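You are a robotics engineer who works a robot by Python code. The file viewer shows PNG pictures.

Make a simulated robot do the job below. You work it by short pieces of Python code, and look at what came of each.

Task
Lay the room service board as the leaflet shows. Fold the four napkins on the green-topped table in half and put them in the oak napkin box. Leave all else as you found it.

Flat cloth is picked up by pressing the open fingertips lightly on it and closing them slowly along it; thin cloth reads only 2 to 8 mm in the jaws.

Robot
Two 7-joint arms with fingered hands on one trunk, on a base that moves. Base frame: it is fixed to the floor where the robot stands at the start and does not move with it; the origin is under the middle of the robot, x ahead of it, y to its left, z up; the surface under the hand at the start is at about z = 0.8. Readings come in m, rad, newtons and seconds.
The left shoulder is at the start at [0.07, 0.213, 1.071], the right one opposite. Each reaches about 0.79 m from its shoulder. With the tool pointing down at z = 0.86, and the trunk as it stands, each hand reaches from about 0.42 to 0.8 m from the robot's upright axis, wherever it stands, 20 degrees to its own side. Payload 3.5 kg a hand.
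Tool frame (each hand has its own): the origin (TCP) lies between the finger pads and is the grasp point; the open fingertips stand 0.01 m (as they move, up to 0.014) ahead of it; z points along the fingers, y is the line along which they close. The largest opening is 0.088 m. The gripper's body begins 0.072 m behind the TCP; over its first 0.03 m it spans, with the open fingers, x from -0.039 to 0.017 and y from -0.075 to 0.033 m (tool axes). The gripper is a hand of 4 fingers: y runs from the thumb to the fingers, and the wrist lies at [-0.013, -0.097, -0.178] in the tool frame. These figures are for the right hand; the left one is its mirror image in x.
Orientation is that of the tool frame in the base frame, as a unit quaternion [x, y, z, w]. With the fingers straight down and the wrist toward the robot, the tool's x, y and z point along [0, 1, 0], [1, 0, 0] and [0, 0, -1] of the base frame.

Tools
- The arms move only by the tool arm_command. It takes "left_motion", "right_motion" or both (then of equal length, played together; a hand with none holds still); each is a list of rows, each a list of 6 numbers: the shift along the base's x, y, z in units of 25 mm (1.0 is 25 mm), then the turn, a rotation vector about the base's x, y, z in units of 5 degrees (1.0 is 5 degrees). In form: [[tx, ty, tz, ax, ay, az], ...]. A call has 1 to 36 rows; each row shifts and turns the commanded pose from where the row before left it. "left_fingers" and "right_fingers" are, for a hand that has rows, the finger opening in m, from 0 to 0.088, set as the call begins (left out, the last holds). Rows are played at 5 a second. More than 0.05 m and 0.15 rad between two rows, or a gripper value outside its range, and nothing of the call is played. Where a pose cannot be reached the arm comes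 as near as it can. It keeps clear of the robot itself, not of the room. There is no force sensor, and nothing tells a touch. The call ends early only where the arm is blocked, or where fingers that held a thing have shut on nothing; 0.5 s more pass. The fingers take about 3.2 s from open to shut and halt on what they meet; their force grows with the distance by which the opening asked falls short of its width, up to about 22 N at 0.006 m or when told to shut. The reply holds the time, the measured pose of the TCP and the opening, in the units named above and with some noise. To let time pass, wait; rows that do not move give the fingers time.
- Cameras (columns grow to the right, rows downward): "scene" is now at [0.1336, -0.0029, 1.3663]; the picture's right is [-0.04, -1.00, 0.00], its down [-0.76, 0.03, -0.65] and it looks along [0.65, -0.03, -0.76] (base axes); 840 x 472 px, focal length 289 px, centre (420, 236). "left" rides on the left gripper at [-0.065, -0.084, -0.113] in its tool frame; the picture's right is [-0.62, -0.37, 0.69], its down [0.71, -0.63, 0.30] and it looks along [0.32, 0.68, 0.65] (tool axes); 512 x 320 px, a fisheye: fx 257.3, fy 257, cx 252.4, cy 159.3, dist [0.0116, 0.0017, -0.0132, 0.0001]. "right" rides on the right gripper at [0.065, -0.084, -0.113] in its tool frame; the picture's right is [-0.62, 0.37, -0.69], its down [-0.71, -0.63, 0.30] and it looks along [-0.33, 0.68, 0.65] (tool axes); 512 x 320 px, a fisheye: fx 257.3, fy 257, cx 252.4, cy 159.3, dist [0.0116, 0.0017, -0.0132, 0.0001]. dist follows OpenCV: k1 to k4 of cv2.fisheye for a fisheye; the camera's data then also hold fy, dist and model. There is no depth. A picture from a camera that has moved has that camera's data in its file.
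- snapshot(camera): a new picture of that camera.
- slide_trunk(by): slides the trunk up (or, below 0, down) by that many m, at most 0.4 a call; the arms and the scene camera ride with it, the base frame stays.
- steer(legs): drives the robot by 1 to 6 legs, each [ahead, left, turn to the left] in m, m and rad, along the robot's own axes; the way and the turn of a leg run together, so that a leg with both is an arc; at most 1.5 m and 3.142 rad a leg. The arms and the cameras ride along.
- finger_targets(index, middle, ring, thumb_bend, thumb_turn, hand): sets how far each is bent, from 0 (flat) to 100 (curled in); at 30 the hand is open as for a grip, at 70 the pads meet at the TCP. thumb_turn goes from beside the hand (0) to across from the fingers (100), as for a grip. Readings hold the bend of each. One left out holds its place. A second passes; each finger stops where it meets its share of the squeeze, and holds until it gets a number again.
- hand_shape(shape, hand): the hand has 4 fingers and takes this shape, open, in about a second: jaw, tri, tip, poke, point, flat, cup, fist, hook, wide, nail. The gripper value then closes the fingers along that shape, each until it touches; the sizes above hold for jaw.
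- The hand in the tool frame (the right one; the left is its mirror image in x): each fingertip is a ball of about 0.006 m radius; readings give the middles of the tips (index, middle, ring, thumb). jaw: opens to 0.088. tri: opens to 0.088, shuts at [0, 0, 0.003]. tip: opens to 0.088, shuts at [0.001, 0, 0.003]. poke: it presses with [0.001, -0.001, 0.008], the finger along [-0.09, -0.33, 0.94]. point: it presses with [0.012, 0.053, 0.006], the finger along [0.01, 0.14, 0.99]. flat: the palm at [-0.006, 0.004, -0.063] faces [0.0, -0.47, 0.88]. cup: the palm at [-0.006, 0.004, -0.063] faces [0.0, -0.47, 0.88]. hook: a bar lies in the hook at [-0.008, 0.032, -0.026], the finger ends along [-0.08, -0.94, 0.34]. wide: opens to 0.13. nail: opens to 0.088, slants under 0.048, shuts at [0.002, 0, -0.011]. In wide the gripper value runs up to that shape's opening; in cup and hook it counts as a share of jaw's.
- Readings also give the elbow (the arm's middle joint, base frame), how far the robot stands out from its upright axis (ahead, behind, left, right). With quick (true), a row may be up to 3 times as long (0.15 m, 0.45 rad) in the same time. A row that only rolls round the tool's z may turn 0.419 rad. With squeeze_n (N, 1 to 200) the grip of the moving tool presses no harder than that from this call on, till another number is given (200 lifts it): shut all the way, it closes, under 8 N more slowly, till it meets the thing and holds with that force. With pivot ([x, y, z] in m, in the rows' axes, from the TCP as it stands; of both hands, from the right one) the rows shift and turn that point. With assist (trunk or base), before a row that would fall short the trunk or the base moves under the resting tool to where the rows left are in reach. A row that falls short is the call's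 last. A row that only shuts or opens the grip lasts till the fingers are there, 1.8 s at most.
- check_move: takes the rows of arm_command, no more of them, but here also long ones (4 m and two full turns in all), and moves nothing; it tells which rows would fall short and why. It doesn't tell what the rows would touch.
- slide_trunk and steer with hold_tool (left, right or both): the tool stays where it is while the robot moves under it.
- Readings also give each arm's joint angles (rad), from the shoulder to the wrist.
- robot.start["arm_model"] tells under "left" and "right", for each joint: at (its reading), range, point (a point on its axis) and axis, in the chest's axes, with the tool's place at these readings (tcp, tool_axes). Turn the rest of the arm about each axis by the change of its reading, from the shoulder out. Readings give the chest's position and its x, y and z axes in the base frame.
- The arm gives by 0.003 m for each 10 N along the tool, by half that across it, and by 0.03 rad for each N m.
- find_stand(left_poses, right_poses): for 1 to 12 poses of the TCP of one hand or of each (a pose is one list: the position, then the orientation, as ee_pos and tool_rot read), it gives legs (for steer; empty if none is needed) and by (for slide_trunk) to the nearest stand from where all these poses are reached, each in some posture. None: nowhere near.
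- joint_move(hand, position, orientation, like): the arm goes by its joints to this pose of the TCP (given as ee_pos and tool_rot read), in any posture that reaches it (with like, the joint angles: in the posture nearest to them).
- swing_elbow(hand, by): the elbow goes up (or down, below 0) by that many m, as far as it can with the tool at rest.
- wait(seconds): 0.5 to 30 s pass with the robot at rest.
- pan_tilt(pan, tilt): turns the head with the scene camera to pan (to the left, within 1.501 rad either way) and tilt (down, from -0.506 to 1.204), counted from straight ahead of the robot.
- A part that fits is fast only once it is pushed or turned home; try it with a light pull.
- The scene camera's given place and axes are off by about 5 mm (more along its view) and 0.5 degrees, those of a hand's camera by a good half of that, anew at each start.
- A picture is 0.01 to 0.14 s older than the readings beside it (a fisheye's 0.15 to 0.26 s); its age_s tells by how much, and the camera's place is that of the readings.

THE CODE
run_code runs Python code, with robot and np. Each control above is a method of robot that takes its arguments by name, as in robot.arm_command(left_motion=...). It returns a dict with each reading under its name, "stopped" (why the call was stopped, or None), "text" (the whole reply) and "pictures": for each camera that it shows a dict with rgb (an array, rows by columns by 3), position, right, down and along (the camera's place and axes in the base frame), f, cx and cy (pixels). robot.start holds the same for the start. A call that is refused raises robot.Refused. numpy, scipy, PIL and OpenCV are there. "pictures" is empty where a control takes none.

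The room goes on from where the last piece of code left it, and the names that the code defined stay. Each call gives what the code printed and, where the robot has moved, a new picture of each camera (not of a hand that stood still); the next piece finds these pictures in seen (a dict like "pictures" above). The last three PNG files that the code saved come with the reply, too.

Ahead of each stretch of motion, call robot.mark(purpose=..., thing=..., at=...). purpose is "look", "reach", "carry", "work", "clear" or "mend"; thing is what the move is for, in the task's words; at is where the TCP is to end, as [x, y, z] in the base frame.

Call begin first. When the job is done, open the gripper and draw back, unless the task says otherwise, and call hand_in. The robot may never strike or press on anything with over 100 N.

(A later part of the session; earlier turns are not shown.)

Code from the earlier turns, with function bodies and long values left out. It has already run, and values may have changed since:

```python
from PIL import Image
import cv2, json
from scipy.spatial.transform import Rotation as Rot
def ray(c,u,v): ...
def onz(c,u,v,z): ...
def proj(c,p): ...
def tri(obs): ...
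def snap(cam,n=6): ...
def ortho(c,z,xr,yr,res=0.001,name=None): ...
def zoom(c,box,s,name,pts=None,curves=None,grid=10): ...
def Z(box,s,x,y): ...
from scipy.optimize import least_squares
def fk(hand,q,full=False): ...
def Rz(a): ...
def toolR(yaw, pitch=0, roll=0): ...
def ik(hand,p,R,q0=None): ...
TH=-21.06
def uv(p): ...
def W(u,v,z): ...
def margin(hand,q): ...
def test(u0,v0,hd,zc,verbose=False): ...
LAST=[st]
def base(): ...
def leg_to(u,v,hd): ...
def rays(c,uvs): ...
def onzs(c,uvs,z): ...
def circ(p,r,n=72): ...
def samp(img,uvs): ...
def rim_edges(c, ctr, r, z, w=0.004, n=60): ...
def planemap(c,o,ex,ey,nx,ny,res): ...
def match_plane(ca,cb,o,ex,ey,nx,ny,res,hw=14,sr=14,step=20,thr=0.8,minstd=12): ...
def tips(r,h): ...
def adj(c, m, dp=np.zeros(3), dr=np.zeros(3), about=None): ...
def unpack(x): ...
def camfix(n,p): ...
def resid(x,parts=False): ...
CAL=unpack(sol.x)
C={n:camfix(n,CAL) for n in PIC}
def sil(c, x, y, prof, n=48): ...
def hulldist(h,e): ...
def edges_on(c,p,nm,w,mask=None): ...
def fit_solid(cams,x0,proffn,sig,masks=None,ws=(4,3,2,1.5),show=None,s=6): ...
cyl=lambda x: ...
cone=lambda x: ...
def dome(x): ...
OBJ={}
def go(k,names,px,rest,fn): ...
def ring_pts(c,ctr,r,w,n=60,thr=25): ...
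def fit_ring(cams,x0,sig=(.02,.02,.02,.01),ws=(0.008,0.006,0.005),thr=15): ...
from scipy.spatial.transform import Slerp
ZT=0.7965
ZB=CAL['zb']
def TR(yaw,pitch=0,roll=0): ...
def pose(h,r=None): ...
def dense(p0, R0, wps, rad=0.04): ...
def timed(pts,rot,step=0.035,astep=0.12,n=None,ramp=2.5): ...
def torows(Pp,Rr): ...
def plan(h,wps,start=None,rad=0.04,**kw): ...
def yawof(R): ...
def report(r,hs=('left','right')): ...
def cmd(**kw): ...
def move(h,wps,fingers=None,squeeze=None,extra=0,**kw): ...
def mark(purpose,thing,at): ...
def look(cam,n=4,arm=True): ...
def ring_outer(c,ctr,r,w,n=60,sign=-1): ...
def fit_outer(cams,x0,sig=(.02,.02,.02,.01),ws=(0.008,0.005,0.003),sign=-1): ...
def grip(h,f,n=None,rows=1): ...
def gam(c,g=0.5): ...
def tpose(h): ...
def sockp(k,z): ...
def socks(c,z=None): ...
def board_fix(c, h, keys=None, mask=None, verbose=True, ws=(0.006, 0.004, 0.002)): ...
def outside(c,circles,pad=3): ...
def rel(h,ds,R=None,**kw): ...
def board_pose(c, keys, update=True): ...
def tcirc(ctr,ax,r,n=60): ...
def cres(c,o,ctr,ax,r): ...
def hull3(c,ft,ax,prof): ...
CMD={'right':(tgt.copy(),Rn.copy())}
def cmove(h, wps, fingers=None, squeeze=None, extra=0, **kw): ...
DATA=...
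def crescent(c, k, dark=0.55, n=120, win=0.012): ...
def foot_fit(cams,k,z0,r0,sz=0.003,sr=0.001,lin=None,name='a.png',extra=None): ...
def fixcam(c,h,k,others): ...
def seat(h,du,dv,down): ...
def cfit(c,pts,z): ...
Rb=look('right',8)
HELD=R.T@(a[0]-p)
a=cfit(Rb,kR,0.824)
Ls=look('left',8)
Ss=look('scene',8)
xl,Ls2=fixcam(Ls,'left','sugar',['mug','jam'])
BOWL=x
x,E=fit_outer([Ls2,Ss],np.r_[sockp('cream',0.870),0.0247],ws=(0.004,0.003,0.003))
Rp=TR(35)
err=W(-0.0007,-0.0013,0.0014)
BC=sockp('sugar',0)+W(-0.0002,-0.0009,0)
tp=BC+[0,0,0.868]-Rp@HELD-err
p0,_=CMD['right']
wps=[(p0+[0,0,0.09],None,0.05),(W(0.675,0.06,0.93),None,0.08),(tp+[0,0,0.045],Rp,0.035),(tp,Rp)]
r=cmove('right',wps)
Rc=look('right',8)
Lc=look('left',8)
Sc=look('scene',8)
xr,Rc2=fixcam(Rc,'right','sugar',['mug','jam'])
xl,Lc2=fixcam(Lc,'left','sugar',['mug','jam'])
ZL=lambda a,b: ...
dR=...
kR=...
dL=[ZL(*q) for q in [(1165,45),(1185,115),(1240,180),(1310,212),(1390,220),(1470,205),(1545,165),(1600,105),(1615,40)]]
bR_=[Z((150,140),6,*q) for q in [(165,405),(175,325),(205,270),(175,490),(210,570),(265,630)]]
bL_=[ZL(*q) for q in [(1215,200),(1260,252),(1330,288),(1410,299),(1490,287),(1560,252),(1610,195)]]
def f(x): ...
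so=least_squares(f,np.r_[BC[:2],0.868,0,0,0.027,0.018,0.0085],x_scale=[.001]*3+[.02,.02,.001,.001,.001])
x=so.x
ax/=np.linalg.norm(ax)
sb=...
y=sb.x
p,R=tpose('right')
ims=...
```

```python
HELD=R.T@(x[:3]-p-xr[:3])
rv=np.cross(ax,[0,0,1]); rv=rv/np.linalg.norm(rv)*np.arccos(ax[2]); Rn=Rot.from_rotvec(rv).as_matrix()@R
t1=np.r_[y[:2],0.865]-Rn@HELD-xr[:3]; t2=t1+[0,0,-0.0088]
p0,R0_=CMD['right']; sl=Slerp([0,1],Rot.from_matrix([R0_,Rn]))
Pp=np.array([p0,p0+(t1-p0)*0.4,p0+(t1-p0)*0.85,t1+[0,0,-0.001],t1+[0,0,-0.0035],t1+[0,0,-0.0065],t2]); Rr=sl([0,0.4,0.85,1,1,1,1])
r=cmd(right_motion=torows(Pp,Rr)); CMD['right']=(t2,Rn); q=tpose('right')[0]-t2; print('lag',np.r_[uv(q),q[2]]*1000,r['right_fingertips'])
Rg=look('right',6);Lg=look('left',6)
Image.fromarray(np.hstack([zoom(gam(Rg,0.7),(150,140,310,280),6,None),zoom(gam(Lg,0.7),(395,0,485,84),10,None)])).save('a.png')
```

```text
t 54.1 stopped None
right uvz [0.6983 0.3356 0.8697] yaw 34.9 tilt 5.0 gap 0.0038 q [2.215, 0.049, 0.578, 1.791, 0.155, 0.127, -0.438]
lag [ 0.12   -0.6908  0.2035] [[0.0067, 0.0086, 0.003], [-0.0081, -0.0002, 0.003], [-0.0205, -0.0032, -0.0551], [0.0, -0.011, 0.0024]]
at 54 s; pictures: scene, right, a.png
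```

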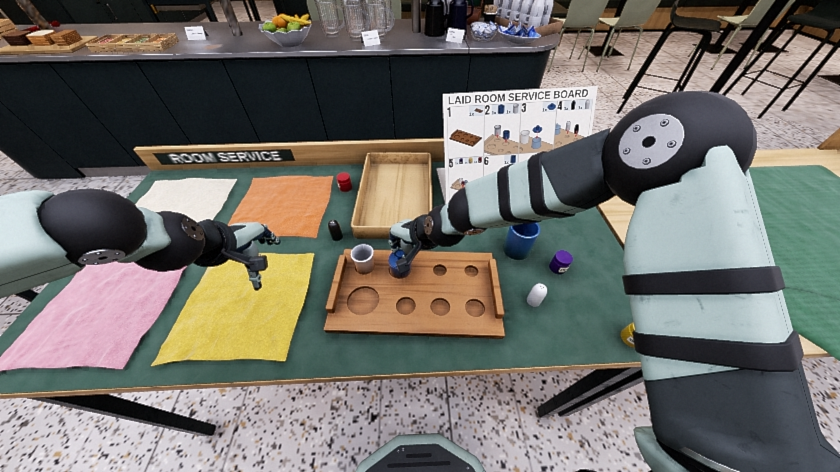

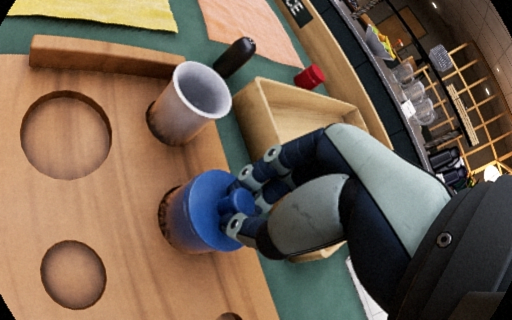

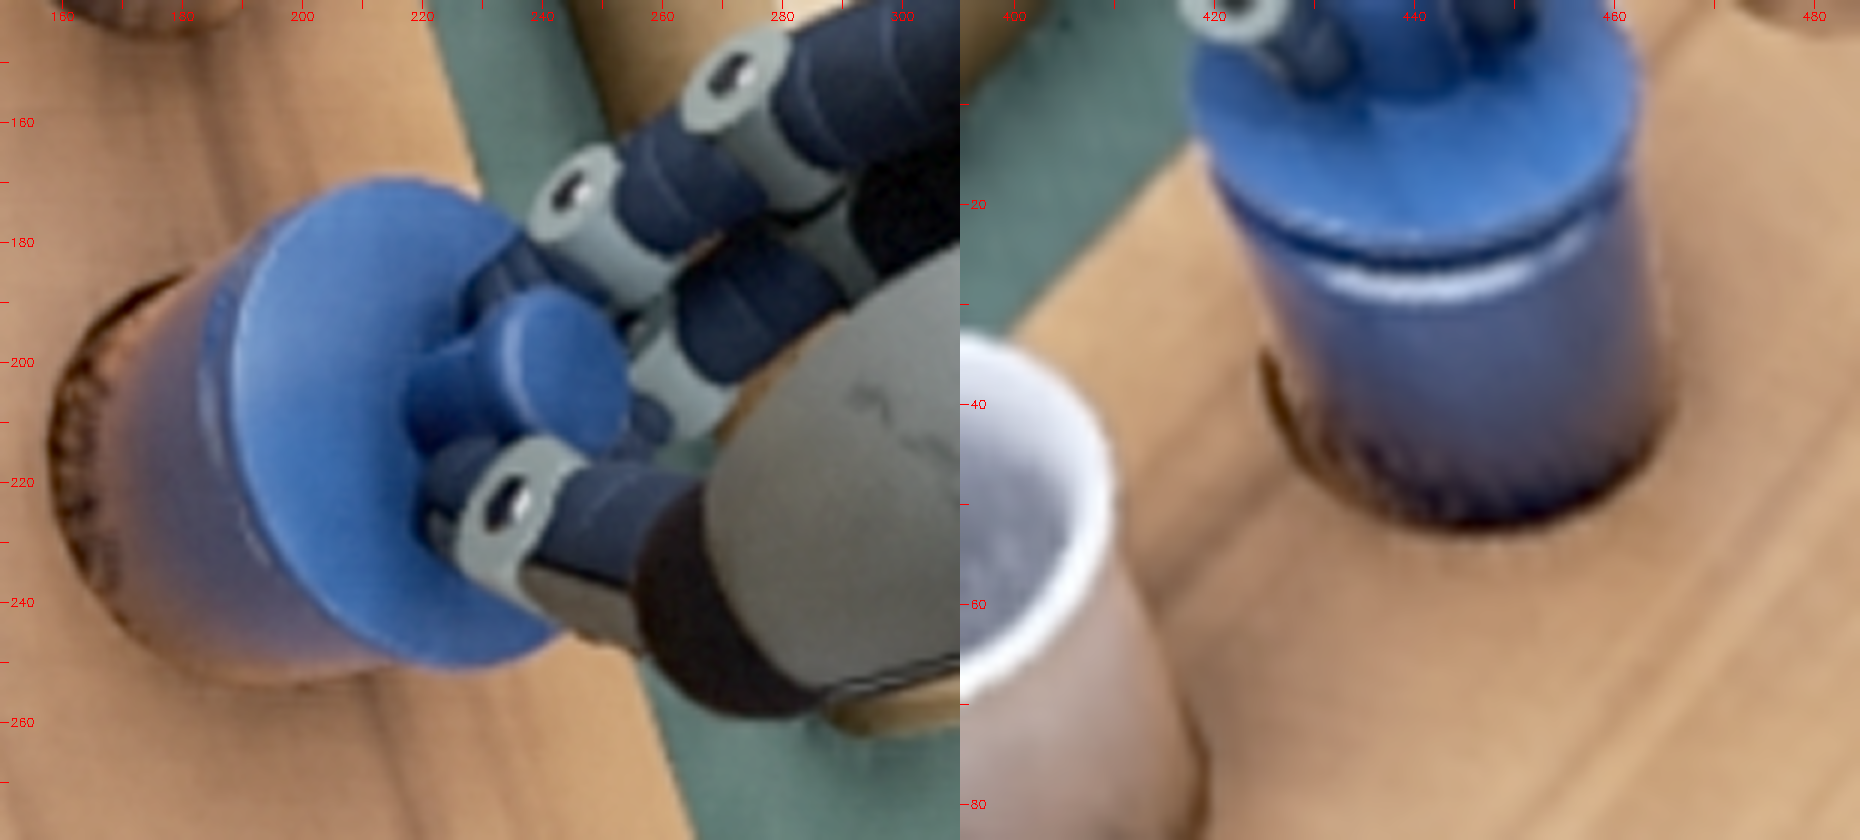

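```python
xr2,Rg2=fixcam(Rg,'right','sugar',['mug','jam']); xl2,Lg2=fixcam(Lg,'left','sugar',['mug','jam'])
dR=[Z((150,140),6,*q) for q in [(232,385),(243,305),(277,238),(332,192),(390,176),(455,188),(510,220),(243,470),(280,560),(337,630),(395,660),(460,669),(520,660),(555,645)]]
dL=[ZL(*q) for q in [(1190,90),(1207,155),(1255,208),(1330,240),(1410,248),(1490,235),(1565,197),(1620,140),(1640,70)]]
bR2=[Z((150,140),6,*q) for q in [(197,400),(203,320),(208,480),(235,550)]]
bL2=[ZL(*q) for q in [(1265,255),(1335,291),(1415,302),(1495,289),(1565,252),(1613,195)]]
def f(x):
    a=np.r_[x[3:5],1];a/=np.linalg.norm(a)
    return np.r_[cres(Rg2,dR,x[:3],a,x[5]),cres(Lg2,dL,x[:3],a,x[5]),cres(Rg2,kR,x[:3]+a*x[6],a,x[7]),(x[6]-0.019)/0.001,(x[5]-0.027)/0.0005]
so=least_squares(f,np.r_[BC[:2],0.856,0,0,0.027,0.018,0.0085],x_scale=[.001]*3+[.02,.02,.001,.001,.001]); x=so.x; ax=np.r_[x[3:5],1];ax/=np.linalg.norm(ax)
print('lid',uv(x[:2]-sockp('sugar',0)[:2])*1000,x[2],'lean',np.degrees(uv(ax)),x[5:],np.abs(so.fun).max())
sb=least_squares(lambda y:np.r_[cres(Rg2,bR2,y[:3],np.array([0,0,1.]),y[3]),cres(Lg2,bL2,y[:3],np.array([0,0,1.]),y[3]),(y[3]-0.026)/0.0003,(y[2]-0.8529)/0.0005],np.r_[BC[:2],0.852,0.026],x_scale=0.001); y=sb.x
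print('bowl',uv(y[:2]-sockp('sugar',0)[:2])*1000,y[2:],np.abs(sb.fun).max())
Sg=look('scene',8)
ims=[cv2.resize(zoom(c,bx,s,None,curves=[proj(c,tcirc(x[:3],ax,x[5])),proj(c,circ(y[:3],y[3]))]),(600,560)) for c,bx,s in [(Rg2,(150,150,280,270),5),(Lg2,(405,0,475,65),8.7),(Sg,(378,240,422,281),15.5)]]
Image.fromarray(np.hstack(ims)).save('a.png')
```

```text
hand error uvz mm [-0.9853 -2.8772  3.0009] rot deg [ 0.069  -0.1883  0.0573] sd [0.5618 0.3396 0.6683] {'mug': 72, 'jam': 72, 'sugar': 24} med res 0.23651155960207015
hand error uvz mm [-1.0358 -0.6597  0.3973] rot deg [ 0.0022 -0.0003 -0.0084] sd [1.0477 0.76   1.5287] {'mug': 72, 'sugar': 41} med res 0.11340004654122077
lid [-1.4763 -3.1502] 0.8592104349871081 lean [ 1.0858 -0.2443] [0.0269 0.0188 0.0082] 2.090266967373578
bowl [-1.8277 -1.6429] [0.8527 0.0261] 1.6729426484618988
at 54 s; pictures: a.png
```

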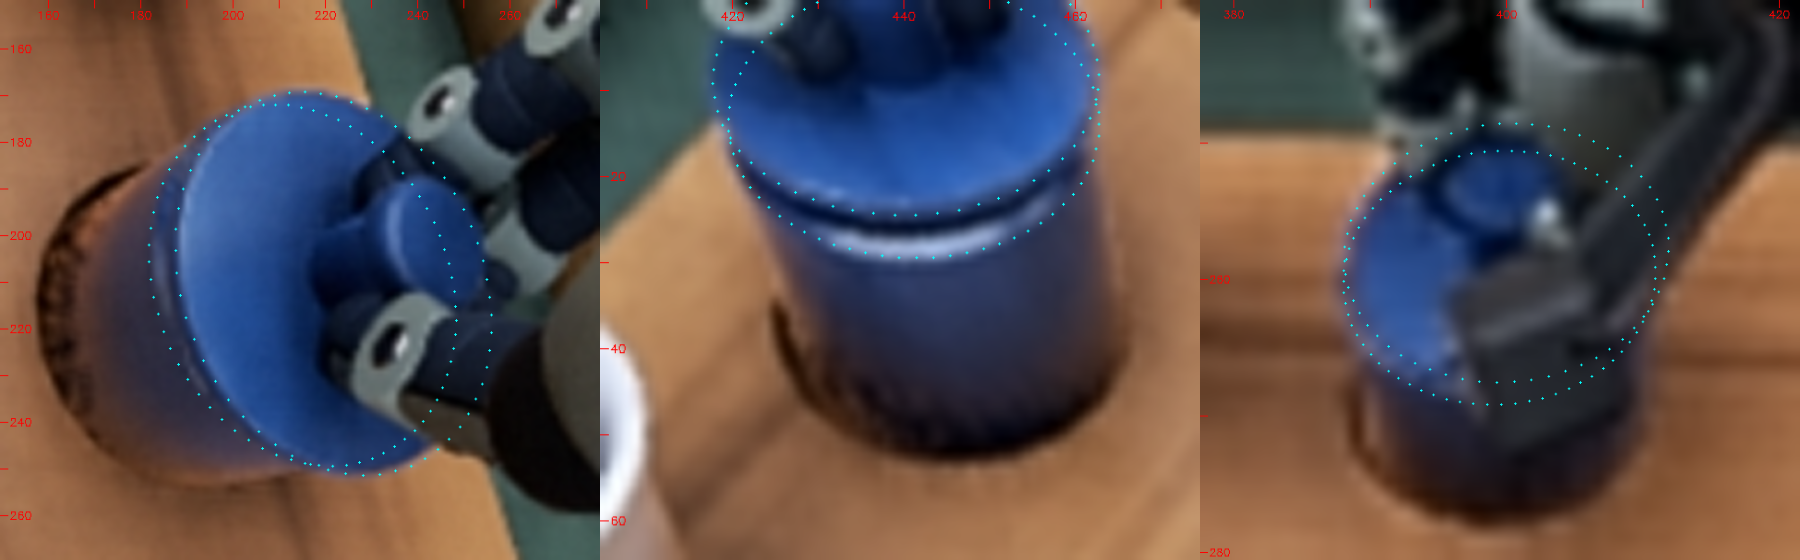

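```python
p0,R0_=CMD['right']; d=W(-0.0002,0.0014,0)
r=cmove('right',[(p0+d+[0,0,-0.0032],R0_)],n=3); q=tpose('right')[0]-CMD['right'][0]; print('lag',np.r_[uv(q),q[2]]*1000)
Rg=look('right',6);Lg=look('left',6)
A=np.hstack([zoom(gam(Rg,0.7),(150,140,310,280),4,None),zoom(gam(Lg,0.7),(395,0,485,80),7,None)])
Image.fromarray(A).save('a.png')
```

```text
t 54.8 stopped None
right uvz [0.698  0.3369 0.8682] yaw 34.9 tilt 4.9 gap 0.004 q [2.208, 0.044, 0.578, 1.787, 0.155, 0.131, -0.436]
lag [ 0.0395 -0.8058  1.9035]
at 55 s; pictures: scene, a.png
```

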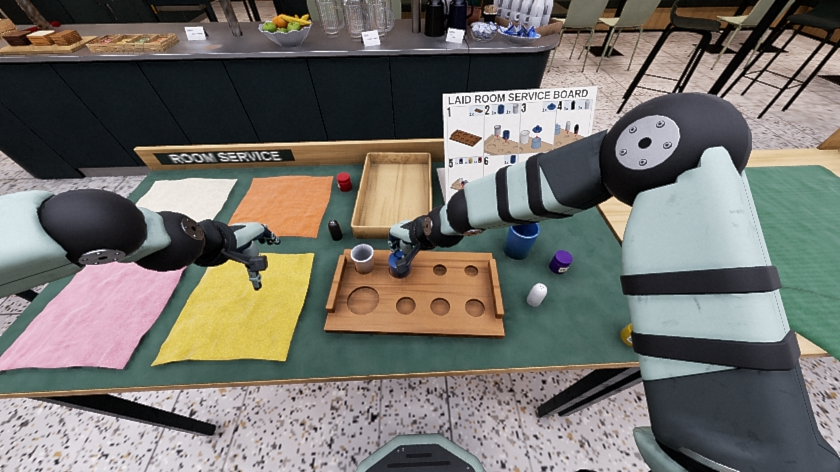

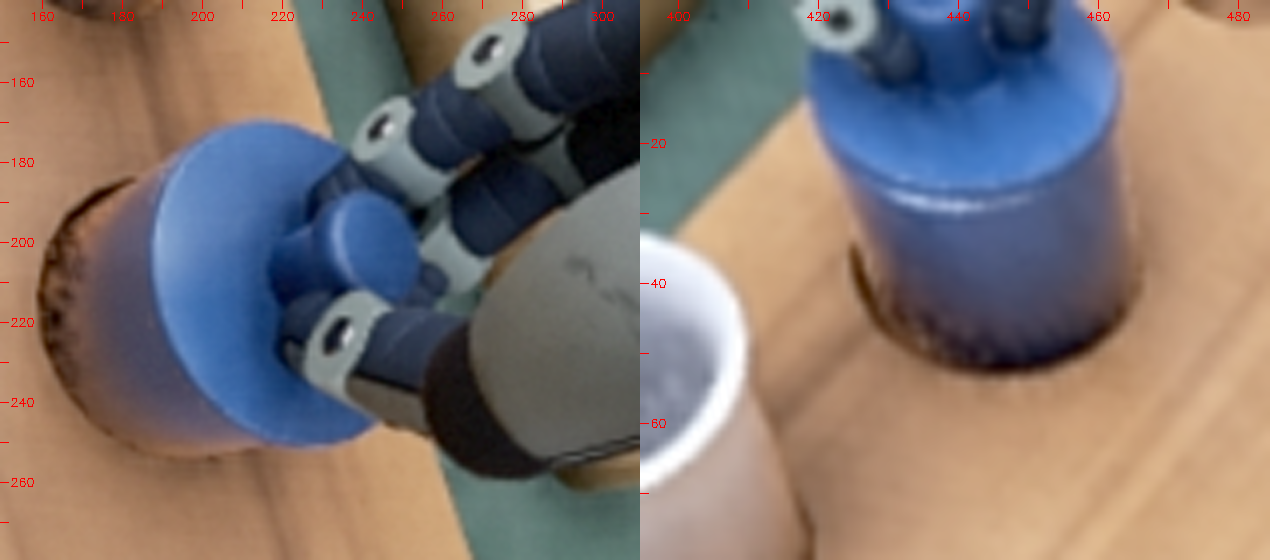

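```python
def plan2(wl,wr,rad=0.04,**kw):
    D={}
    for h,w in (('left',wl),('right',wr)):
        s=CMD.get(h) or tpose(h)
        D[h]=dense(s[0],s[1],[(np.array(x[0],float),)+tuple(x[1:]) for x in w],rad)
    n=max(len(timed(*D[h],**kw)[0])-1 for h in D) if 'n' not in kw else kw.pop('n')
    return {h+'_motion':torows(*timed(*D[h],n=n,**kw)) for h in D}
def move2(wl,wr,lf=None,rf=None,squeeze=None,extra=0,check=True,**kw):
    a=plan2(wl,wr,**kw)
    if check:
        t=robot.check_move(**a)['text']
        if not t.startswith('every row is in reach'): print(t); raise Exception('not in reach')
    for k in a: a[k]=a[k]+[[0]*6]*extra
    if lf is not None: a['left_fingers']=lf
    if rf is not None: a['right_fingers']=rf
    if squeeze is not None: a['squeeze_n']=squeeze
    r=cmd(**a)
    for h,w in (('left',wl),('right',wr)):
        Rl=[x[1] for x in w if x[1] is not None]
        CMD[h]=(np.array(w[-1][0],float),Rl[-1] if Rl else (CMD.get(h) or tpose(h))[1]) if not r['stopped'] else tpose(h)
    return r
p0,R0_=CMD['right']
mark('clear','sugar bowl lid',p0+[0,0,0.05])
r=cmove('right',[(p0+[0,0,0.003],R0_)],fingers=0.04,n=5)
mark('reach','salt and pepper shakers',np.r_[OBJ['salt'][:2],0.838])
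LAST[0]=robot.hand_shape(shape='tri',hand='left')
CMD['left']=tpose('left'); p0,R0_=CMD['right']
gs=np.r_[OBJ['salt'][:2],0.838]; gp=np.r_[OBJ['pep'][:2],0.838]
r=move2([(gp+[0,0,0.09]+W(-0.01,0.004,0),TR(5),0.05),(gp,TR(5))],[(p0+[0,0,0.05],R0_,0.025),(gs+[0,0,0.085],TR(30),0.045),(gs,TR(30))],lf=0.054,rf=0.054)
Ra=look('right',6);La=look('left',6);Sa=look('scene',6)
sp=lambda c,k:sil(c,OBJ[k][0],OBJ[k][1],dome(OBJ[k]),60)[0]
Image.fromarray(np.hstack([zoom(gam(La,0.7),(200,130,350,290),5,None,curves=[sp(La,'pep')]),zoom(Ra,(160,130,310,290),5,None,curves=[sp(Ra,'salt')])])).save('a.png')
zoom(Sa,(345,225,425,290),12,'b.png')
```

```text
t 57.6 stopped None
right uvz [0.6975 0.3366 0.869 ] yaw 34.9 tilt 4.9 gap 0.0412 q [2.213, 0.045, 0.579, 1.791, 0.155, 0.129, -0.436]
t 62.4 stopped None
left uvz [0.8202 0.5093 0.8398] yaw 5.0 tilt 0.1 gap 0.054 q [1.953, 0.401, 0.73, 1.398, 0.654, 0.126, -0.442]
right uvz [0.6116 0.0383 0.8379] yaw 30.0 tilt 0.3 gap 0.0524 q [2.552, 0.853, -0.031, 2.187, 0.059, 0.124, -1.206]
at 62 s; pictures: scene, right, left, a.png, b.png
```

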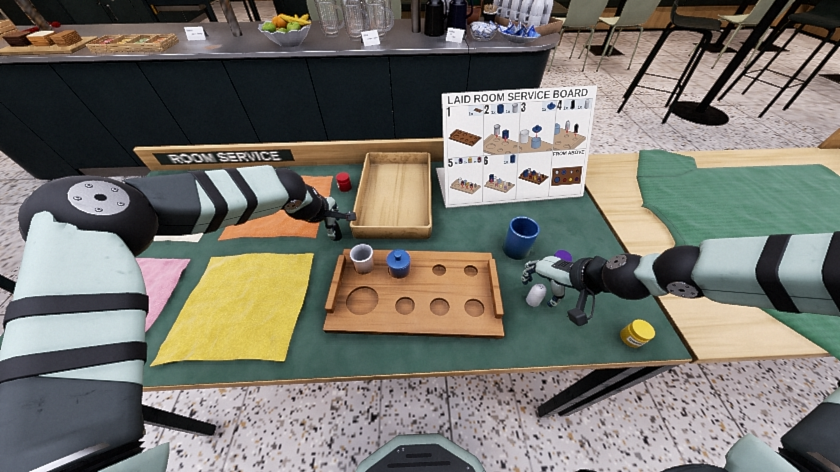

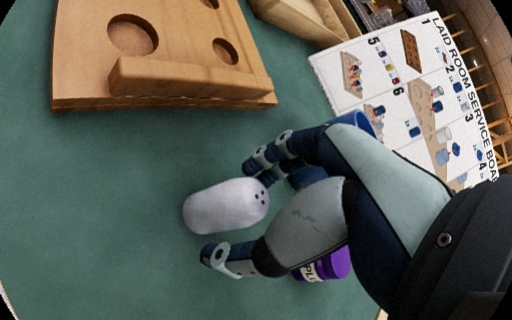

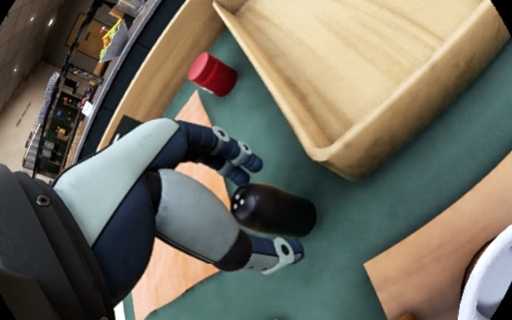

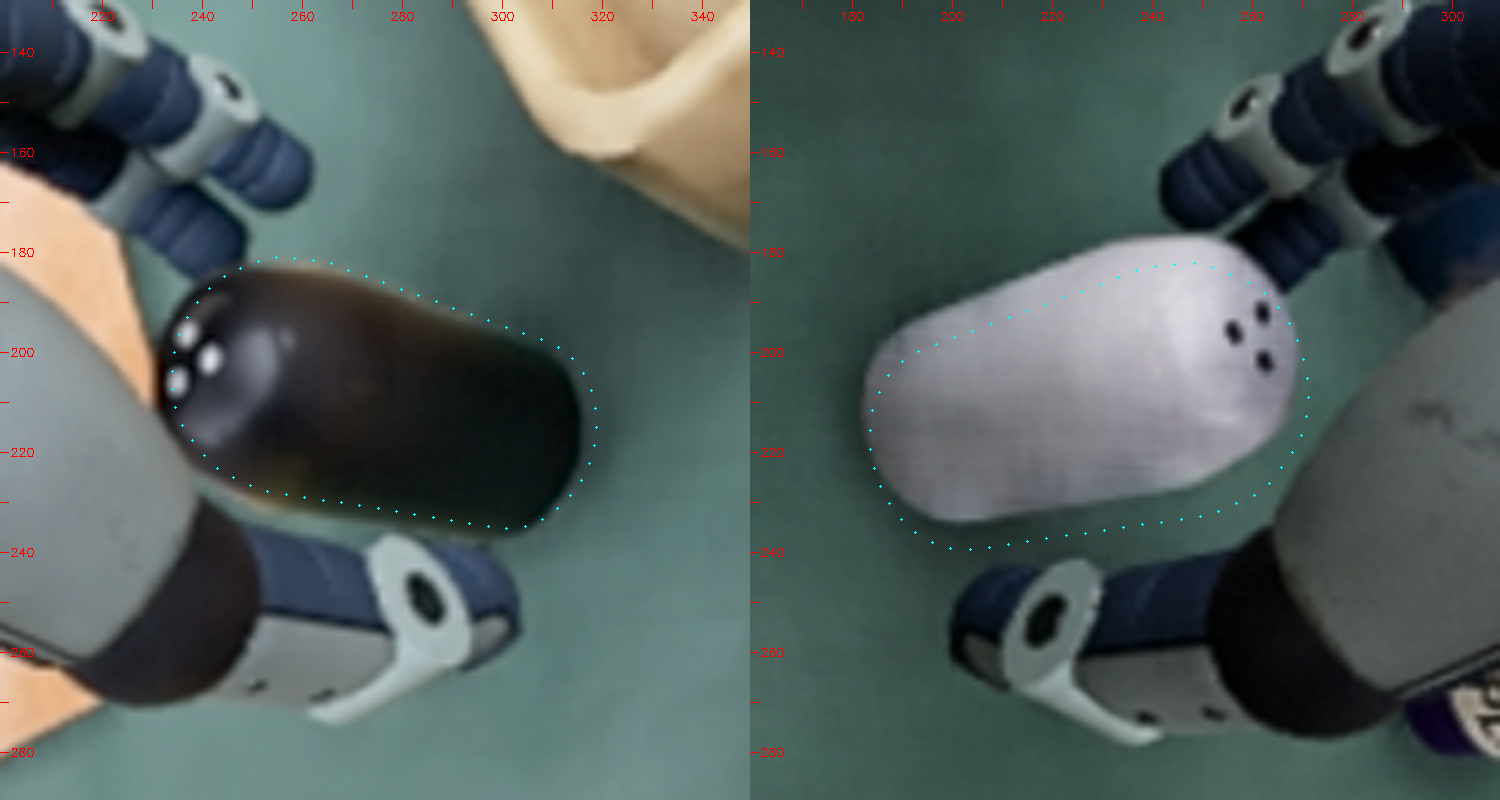

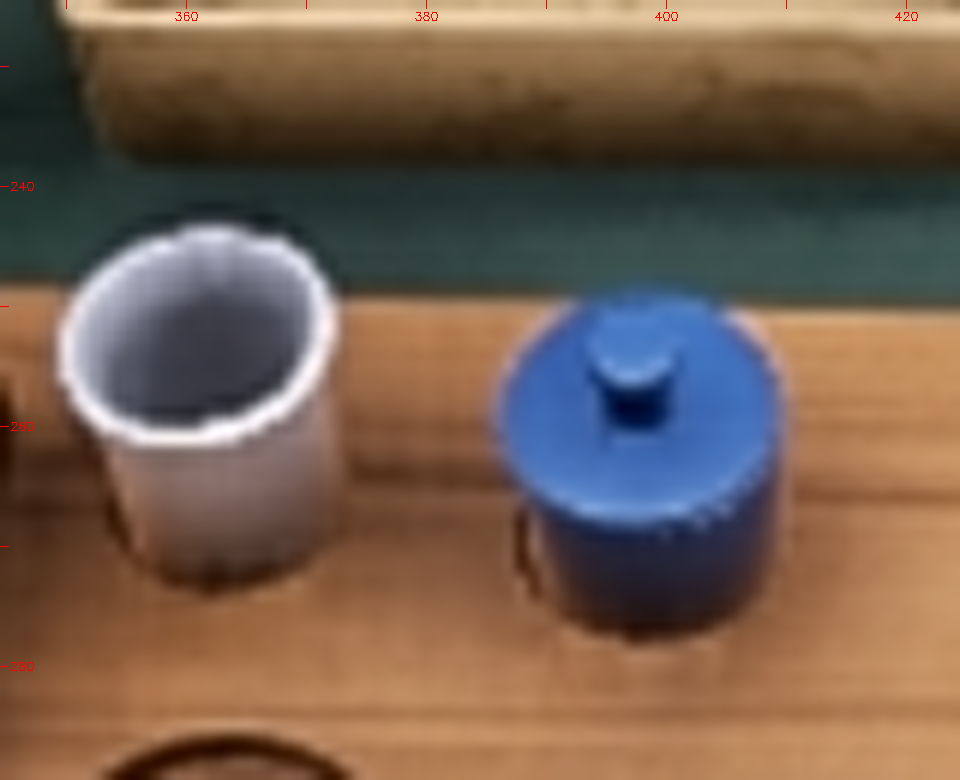

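```python
CMD['left']=tpose('left')
def in_hand(c,h,k,fn,x0=None,sig=(.01,.01,.0003,.001),ws=(6,4,2,1.5),mask=None):
    x,im=fit_solid([c],OBJ[k] if x0 is None else x0,fn,sig,[mask],ws=ws); p,R=tpose(h)
    t=R.T@(np.r_[x[:2],ZT]-p); print(k,'foot in tool',t,'r,h',x[2:]); return x,t,im[:,:300]
OBJ['salt'][2]=OBJ['pep'][2]=0.0146
xs_,ts,i1=in_hand(Ra,'right','salt',dome); xp_,tp_,i2=in_hand(gam(La,0.7),'left','pep',dome)
Image.fromarray(np.hstack([i1,i2])).save('a.png')
```

```text
salt foot in tool [0.0032 0.0038 0.0414] r,h [0.0149 0.0605]
pep foot in tool [0.0038 0.0017 0.0433] r,h [0.0143 0.0595]
at 62 s; pictures: a.png
```

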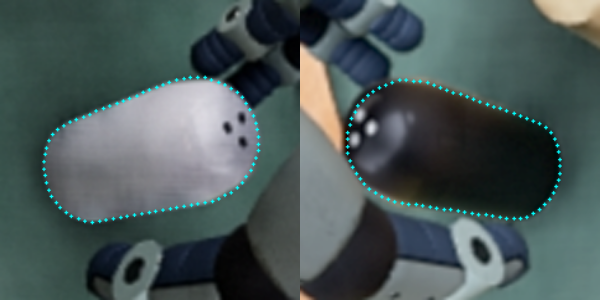

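```python
pl,Rl=CMD['left'];pr,Rr_=CMD['right']
r=move2([(pl+Rl@[0.0033,0.0005,0.001],Rl)],[(pr+Rr_@[0.0047,0.001,0],Rr_)],lf=0.0,rf=0.0,squeeze=12,n=2,extra=6,check=False)
print(r['left_fingertips'],r['right_fingertips'])
Rb=look('right',8);Lb=look('left',8)
Image.fromarray(np.hstack([zoom(gam(Lb,0.7),(200,130,350,290),5,None),zoom(Rb,(160,130,310,290),5,None)])).save('a.png')
```

```text
t 64.5 stopped None
left uvz [0.8203 0.5128 0.8383] yaw 5.0 tilt 0.1 gap 0.0203 q [1.951, 0.407, 0.724, 1.395, 0.648, 0.124, -0.449]
right uvz [0.6102 0.0429 0.838 ] yaw 30.0 tilt 0.3 gap 0.0255 q [2.548, 0.846, -0.023, 2.201, 0.061, 0.138, -1.197]
[[-0.0077, 0.0155, 0.0044], [0.0067, 0.0134, 0.0034], [0.0217, -0.0062, -0.0485], [0.0001, -0.0203, 0.0035]] [[0.0069, 0.0166, 0.003], [-0.0072, 0.0173, 0.0031], [-0.0215, -0.0059, -0.0502], [-0.0002, -0.0189, 0.002]]
at 64 s; pictures: scene, right, left, a.png
```

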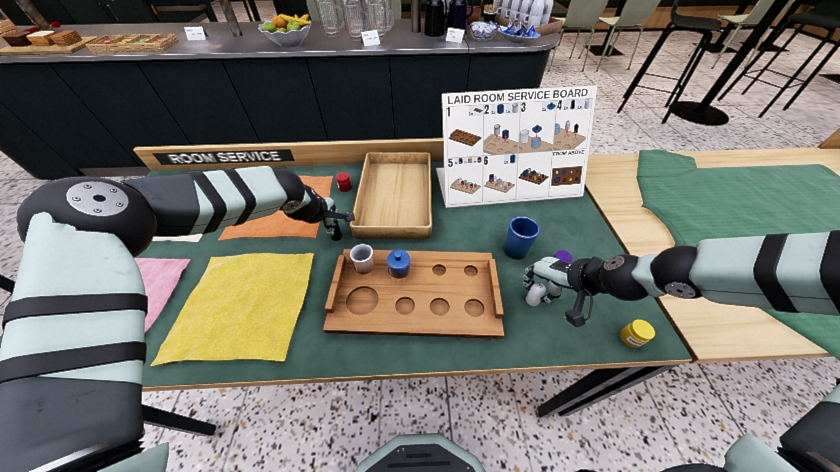

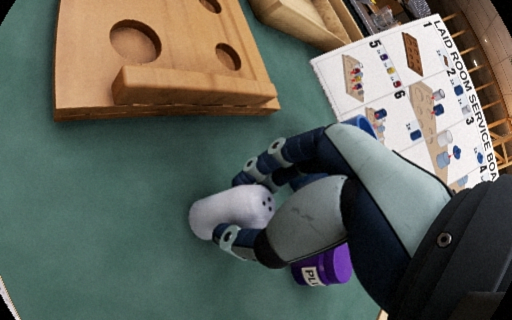

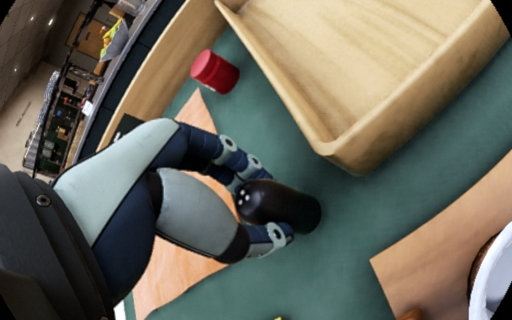

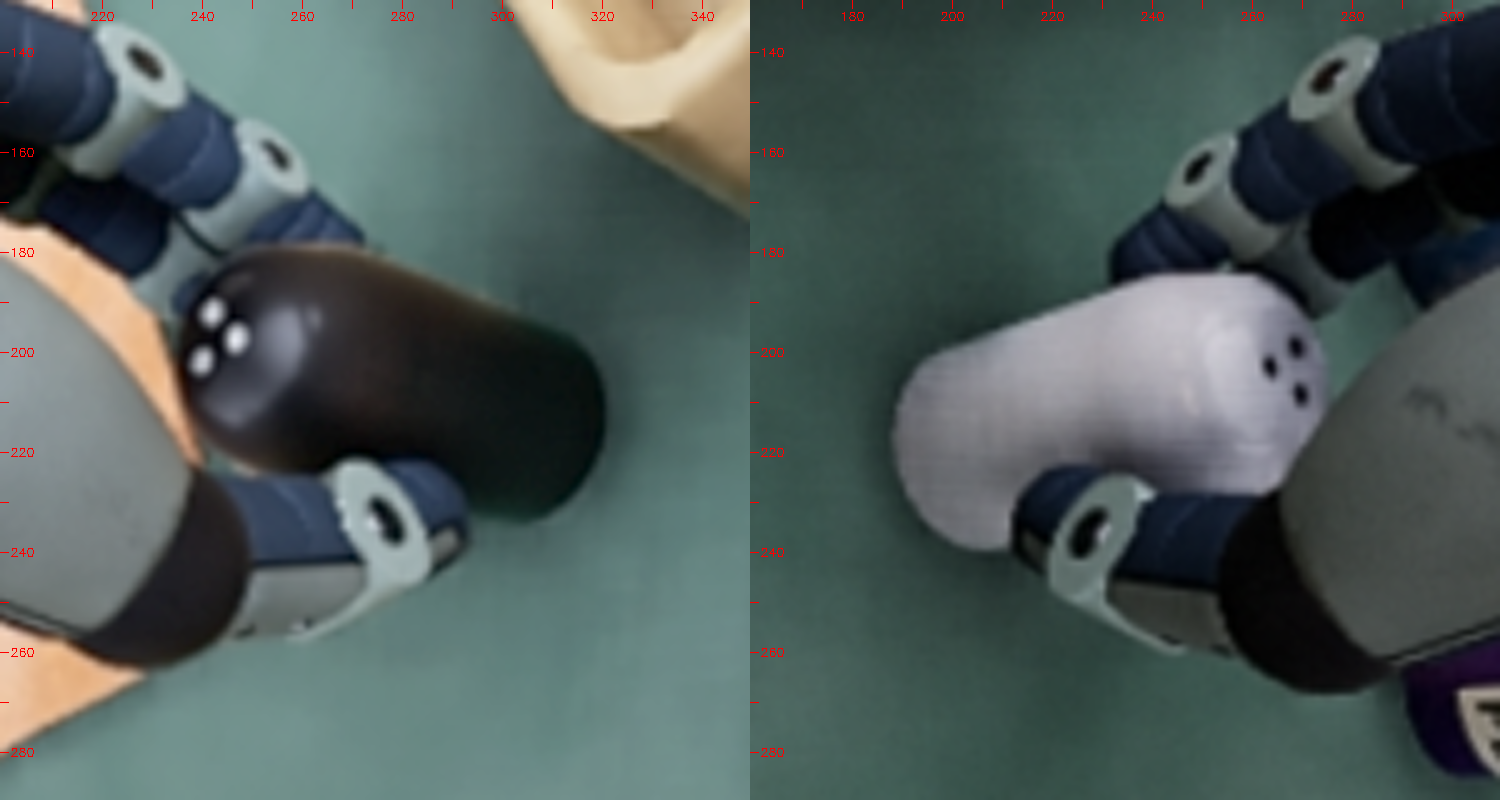

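```python
xq,Rb2,E=board_fix(Rb,'right',['plum','pep'])
DATA['right'].append((r['right_joint angles'],xq[:3],base()[2]))
notthumbR=lambda e:~((e[:,0]>210)&(e[:,1]>218))&~((e[:,0]>230)&(e[:,1]<192))&~(e[:,0]>268)
x_,im=fit_solid([Rb2],OBJ['salt'],dome,(.01,.01,.001,.002),[notthumbR]); p,R=tpose('right'); HR=R.T@(np.r_[x_[:2],ZT]-p-xq[:3]); print('salt',uv(x_),x_[2:],HR)
notthumbL=lambda e:~((e[:,0]<296)&(e[:,1]>216))&~((e[:,0]<275)&(e[:,1]<192))&~(e[:,0]<240)
x_,t_,im2=in_hand(gam(Lb,0.7),'left','pep',dome,mask=notthumbL); HL=t_
Rp=TR(35); err=W(-0.0007,-0.001,0.0012); tp=sockp('salt',ZB+0.007)-Rp@HR-err
pl,Rl=CMD['left'];pr,Rr_=CMD['right']
mark('carry','salt shaker',tp+[0,0,-0.015])
r=move2([(pl+[0,0,0.11],None,0.05),(W(0.735,0.465,0.955),TR(-42))],[(pr+[0,0,0.075],None,0.04),(tp+[0,0,0.05],Rp,0.035),(tp,Rp)])
Rc=look('right',8);Lc=look('left',8);Sc=look('scene',8)
xr,Rc2=fixcam(Rc,'right','salt',['mug','jam','honey']); xl,Lc2=fixcam(Lc,'left','salt',['mug','jam','honey','plum','pep'])
p,R=tpose('right'); b=p+xr[:3]+R@HR; print('predicted',uv(b-sockp('salt',0))*1000,(b[2]-ZB)*1000)
x=foot_fit([Rc2],'salt',b[2],0.0148,sz=0.0001)
x=foot_fit([Rc2,Lc2],'salt',b[2],0.0148)
```

```text
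hand error uvz mm [-0.0506 -2.4899  1.245 ] rot deg [-0.1287 -0.0292 -0.0073] sd [0.5537 0.545  1.1041] {'plum': 69, 'pep': 72} med res 0.22510725070983134
salt [0.6153 0.0394] [0.0151 0.057 ] [-0.0036  0.0042  0.0427]
pep foot in tool [-0.001   0.0005  0.0418] r,h [0.0144 0.0607]
t 67.8 stopped None
left uvz [0.7349 0.4654 0.9536] yaw -41.8 tilt 0.1 gap 0.0203 q [2.32, 0.632, 0.703, 1.738, 0.456, -0.269, -1.075]
right uvz [0.6877 0.246  0.8619] yaw 34.7 tilt 0.6 gap 0.023 q [2.274, 0.225, 0.476, 1.937, 0.166, 0.145, -0.613]
hand error uvz mm [-0.7803 -1.2343  1.7632] rot deg [-0.1481 -0.2196  0.0232] sd [0.3863 0.2232 0.5385] {'mug': 50, 'jam': 72, 'honey': 72, 'salt': 37} med res 0.265793146829998
hand error uvz mm [-1.9588  2.17    0.7695] rot deg [-0.0487  0.0193  0.1304] sd [0.6521 0.5607 1.035 ] {'mug': 72, 'jam': 72, 'honey': 54, 'plum': 13, 'pep': 12, 'salt': 41} med res 0.15382244782744983
predicted [-0.818 -1.769] 6.881292688728169
foot-socket uv mm [-0.2692 -1.7276] h 6.9 r 15.21 sd [0.2868 0.2296 0.1    0.2826] [56]
foot-socket uv mm [-1.4381 -1.5713] h 8.2 r 14.89 sd [0.1518 0.1721 0.2629 0.2192] [56, 62]
at 68 s; pictures: scene, right, left, a.png
```

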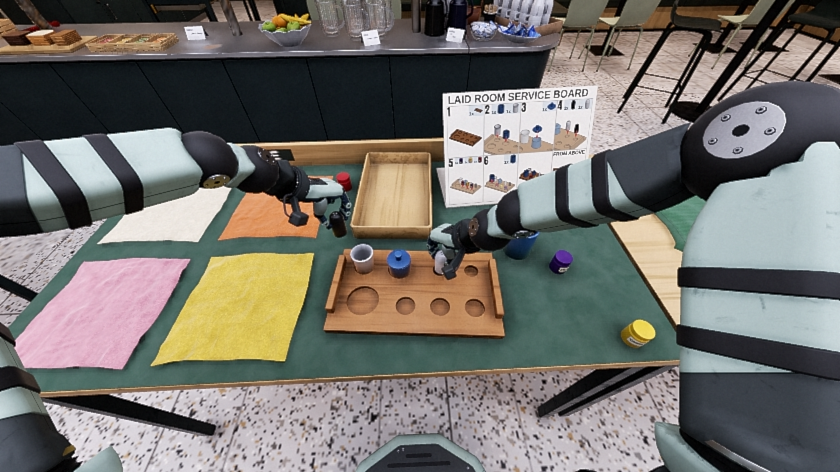

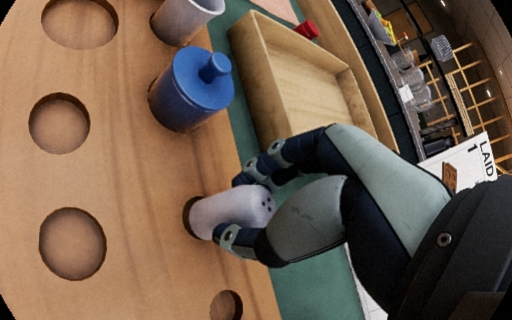

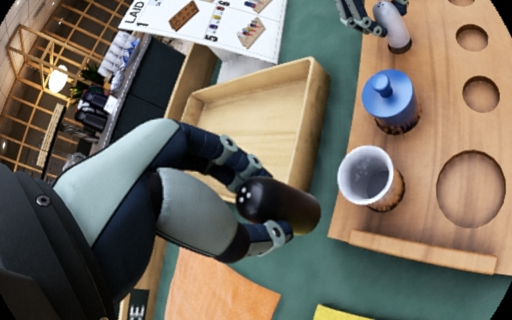

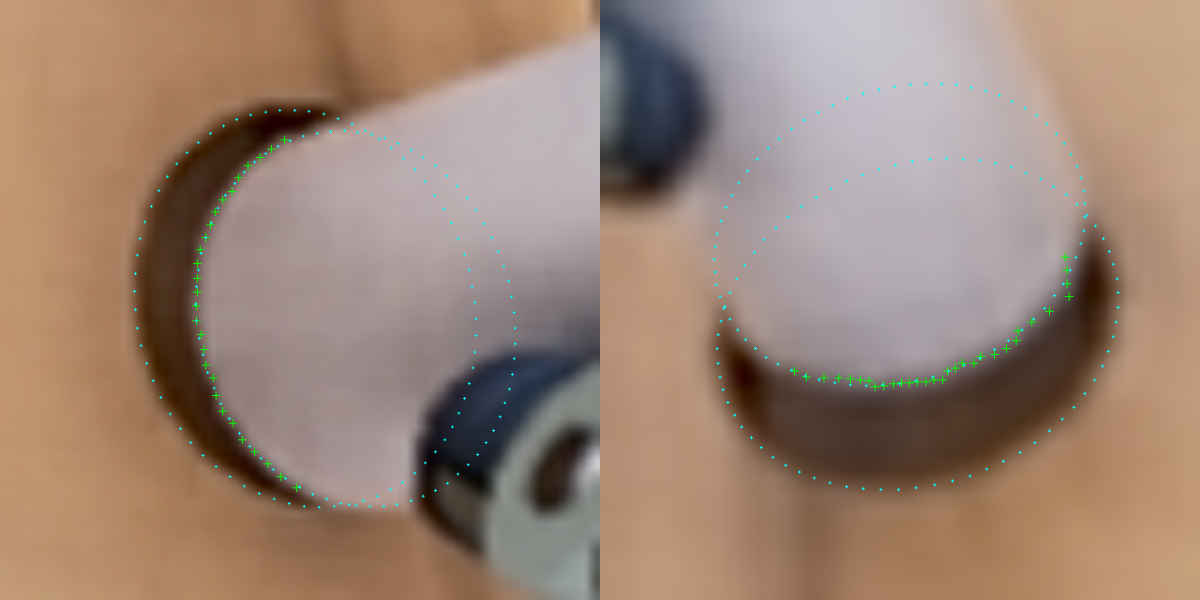

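```python
def localize(c,k):
    I,O=crescent(c,k); s=CAL['sock'][k]; Q=onzs(c,O,ZB)
    so=least_squares(lambda y:np.r_[(np.hypot(Q[:,0]-s[0]-y[0],Q[:,1]-s[1]-y[1])-y[2])/0.0003,(y[2]-s[2])/0.0001,y[:2]/0.001],[0,0,s[2]],x_scale=0.001,loss='cauchy')
    print(' local',uv(so.x)*1000,round((so.x[2]-s[2])*1000,2),len(O)); return adj(c,np.zeros(6),-np.r_[so.x[:2],0])
Rc3=localize(Rc2,'salt');Lc3=localize(Lc2,'salt')
x=foot_fit([Rc3,Lc3],'salt',b[2],0.0148)
print('in tool',R.T@(x[:3]-p-xr[:3]))
zoom(Rc,(130,20,260,150),7,'b.png')
```

```text
local [0.1218 0.2371] 0.2 56
 local [ 0.125  -0.2088] 0.17 63
foot-socket uv mm [-1.2539 -1.8206] h 7.7 r 14.91 sd [0.1597 0.174  0.272  0.2249] [56, 63]
in tool [-0.0034  0.0038  0.0419]
at 68 s; pictures: a.png, b.png
```

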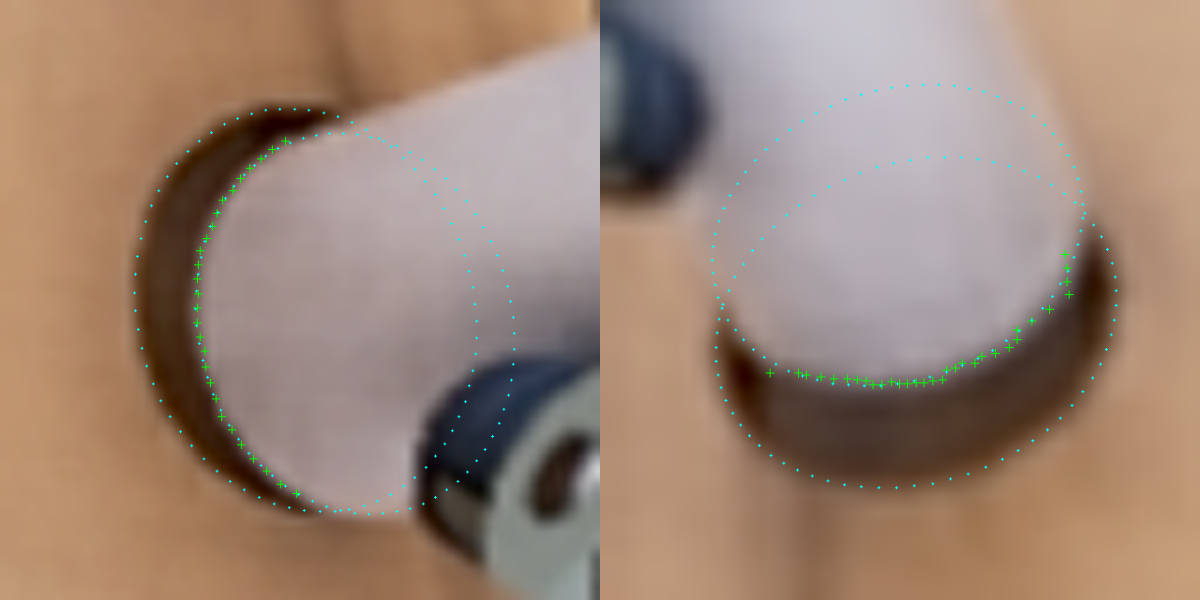

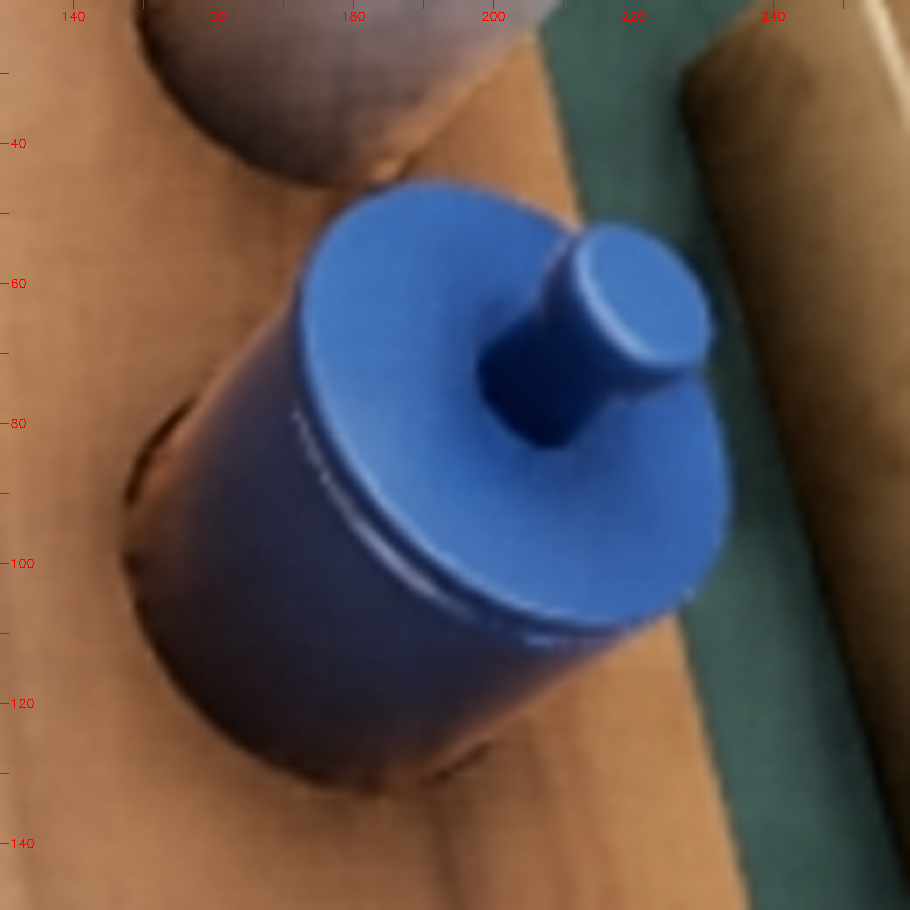

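```python
DATA['right'].append((r['right_joint angles'],xr[:3],base()[2])); DATA['left'].append((r['left_joint angles'],xl[:3],base()[2]))
q=tpose('right')[0]-CMD['right'][0]; print('cmd vs told',np.r_[uv(q),q[2]]*1000)
r=seat('right',0.0012,0.0019,0.015)
def after(k,keys):
    Rg=look('right',6);Lg=look('left',6);Sg=look('scene',6); board_pose(Sg,keys); ims=[]
    for c in (Rg,Lg):
        q=proj(c,circ(sockp(k,ZB),CAL['sock'][k][2])); m=q.mean(0); hw=np.ptp(q,axis=0).max()*1.3
        if 0<m[0]<512 and 0<m[1]<320: ims.append(cv2.resize(zoom(gam(c,0.7),(m[0]-hw,m[1]-hw,m[0]+hw,m[1]+hw),int(300/hw)+1,None,grid=0),(500,500)))
    Image.fromarray(np.hstack(ims)).save('a.png')
after('salt',['pep','mug','jam','honey','plum'])
```

```text
cmd vs told [-0.4456 -1.1485 -0.6522]
t 69.1 stopped None
right uvz [0.6892 0.2485 0.8475] yaw 34.7 tilt 0.6 gap 0.023 q [2.232, 0.211, 0.471, 1.92, 0.154, 0.171, -0.62]
lag uvz mm [-0.2394 -0.5781 -0.0522]
board turn deg -2.05 res mm 0.283086709816166
{'cream': [7.3, -3.4], 'plum': [-1.7, 0.7]}
at 69 s; pictures: scene, right, a.png
```

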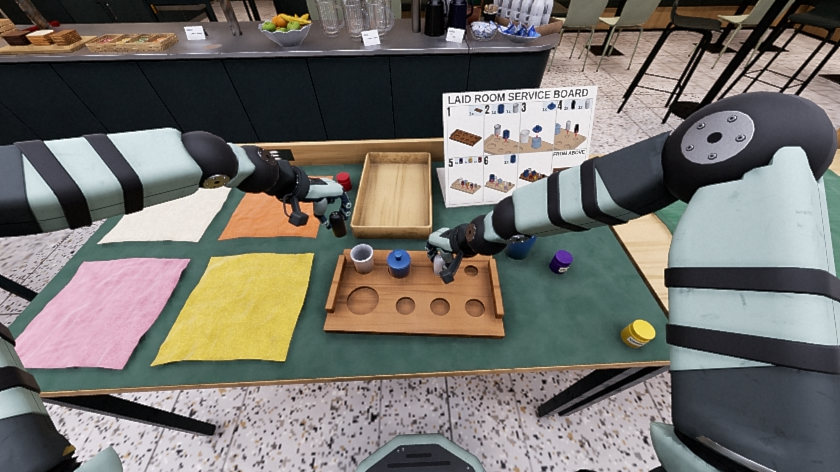

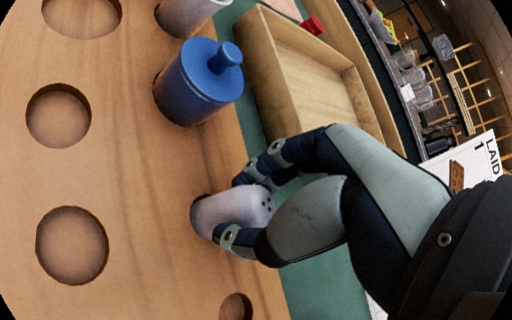

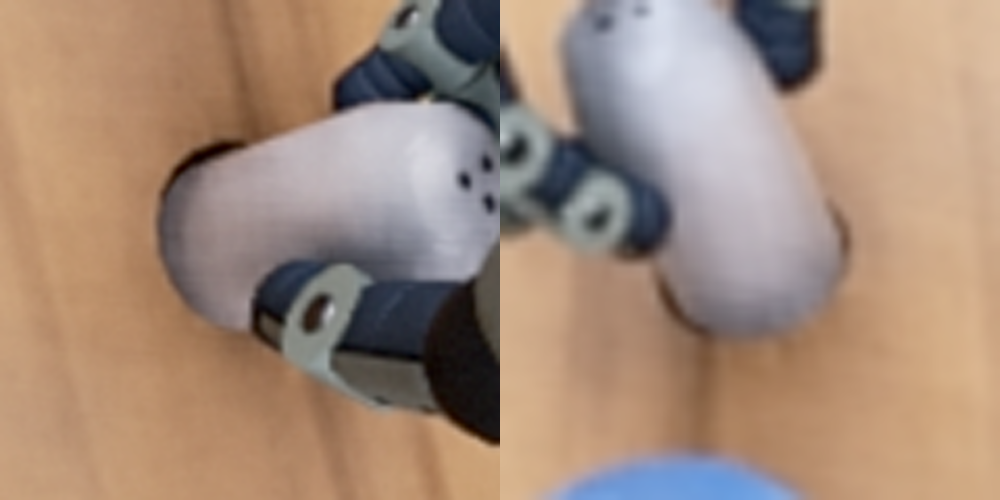

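```python
def unwrap(c,k,r_=0.02):
    az=np.radians(np.linspace(0,360,720)+TH); zs=np.linspace(ZT+0.05,ZT,100)
    Pw=np.stack([OBJ[k][0]+r_*np.cos(az)[None]+0*zs[:,None],OBJ[k][1]+r_*np.sin(az)[None]+0*zs[:,None],zs[:,None]+0*az[None]],-1)
    q=proj(c,Pw.reshape(-1,3)).reshape(100,720,2); im=samp(c['rgb'],q).astype(np.uint8)
    t=c['position'][:2]-OBJ[k][:2]; im[:,(np.cos(az)*t[0]+np.sin(az)*t[1])<0]=0
    im=np.ascontiguousarray(im)
    for a in range(0,360,45): cv2.putText(im,str(a),(a*2,10),0,0.35,(0,255,0),1); cv2.line(im,(a*2,0),(a*2,15),(0,255,0),1)
    return im
Image.fromarray(np.vstack([unwrap(C['R0'],'plum'),unwrap(C['S1'],'plum'),unwrap(C['S0'],'plum'),unwrap(C['S0'],'honey'),unwrap(C['S1'],'honey'),unwrap(C['L1'],'jam'),unwrap(La,'jam')])).resize((1440,1400)).save('a.png')
```

```text
at 69 s; pictures: a.png
```

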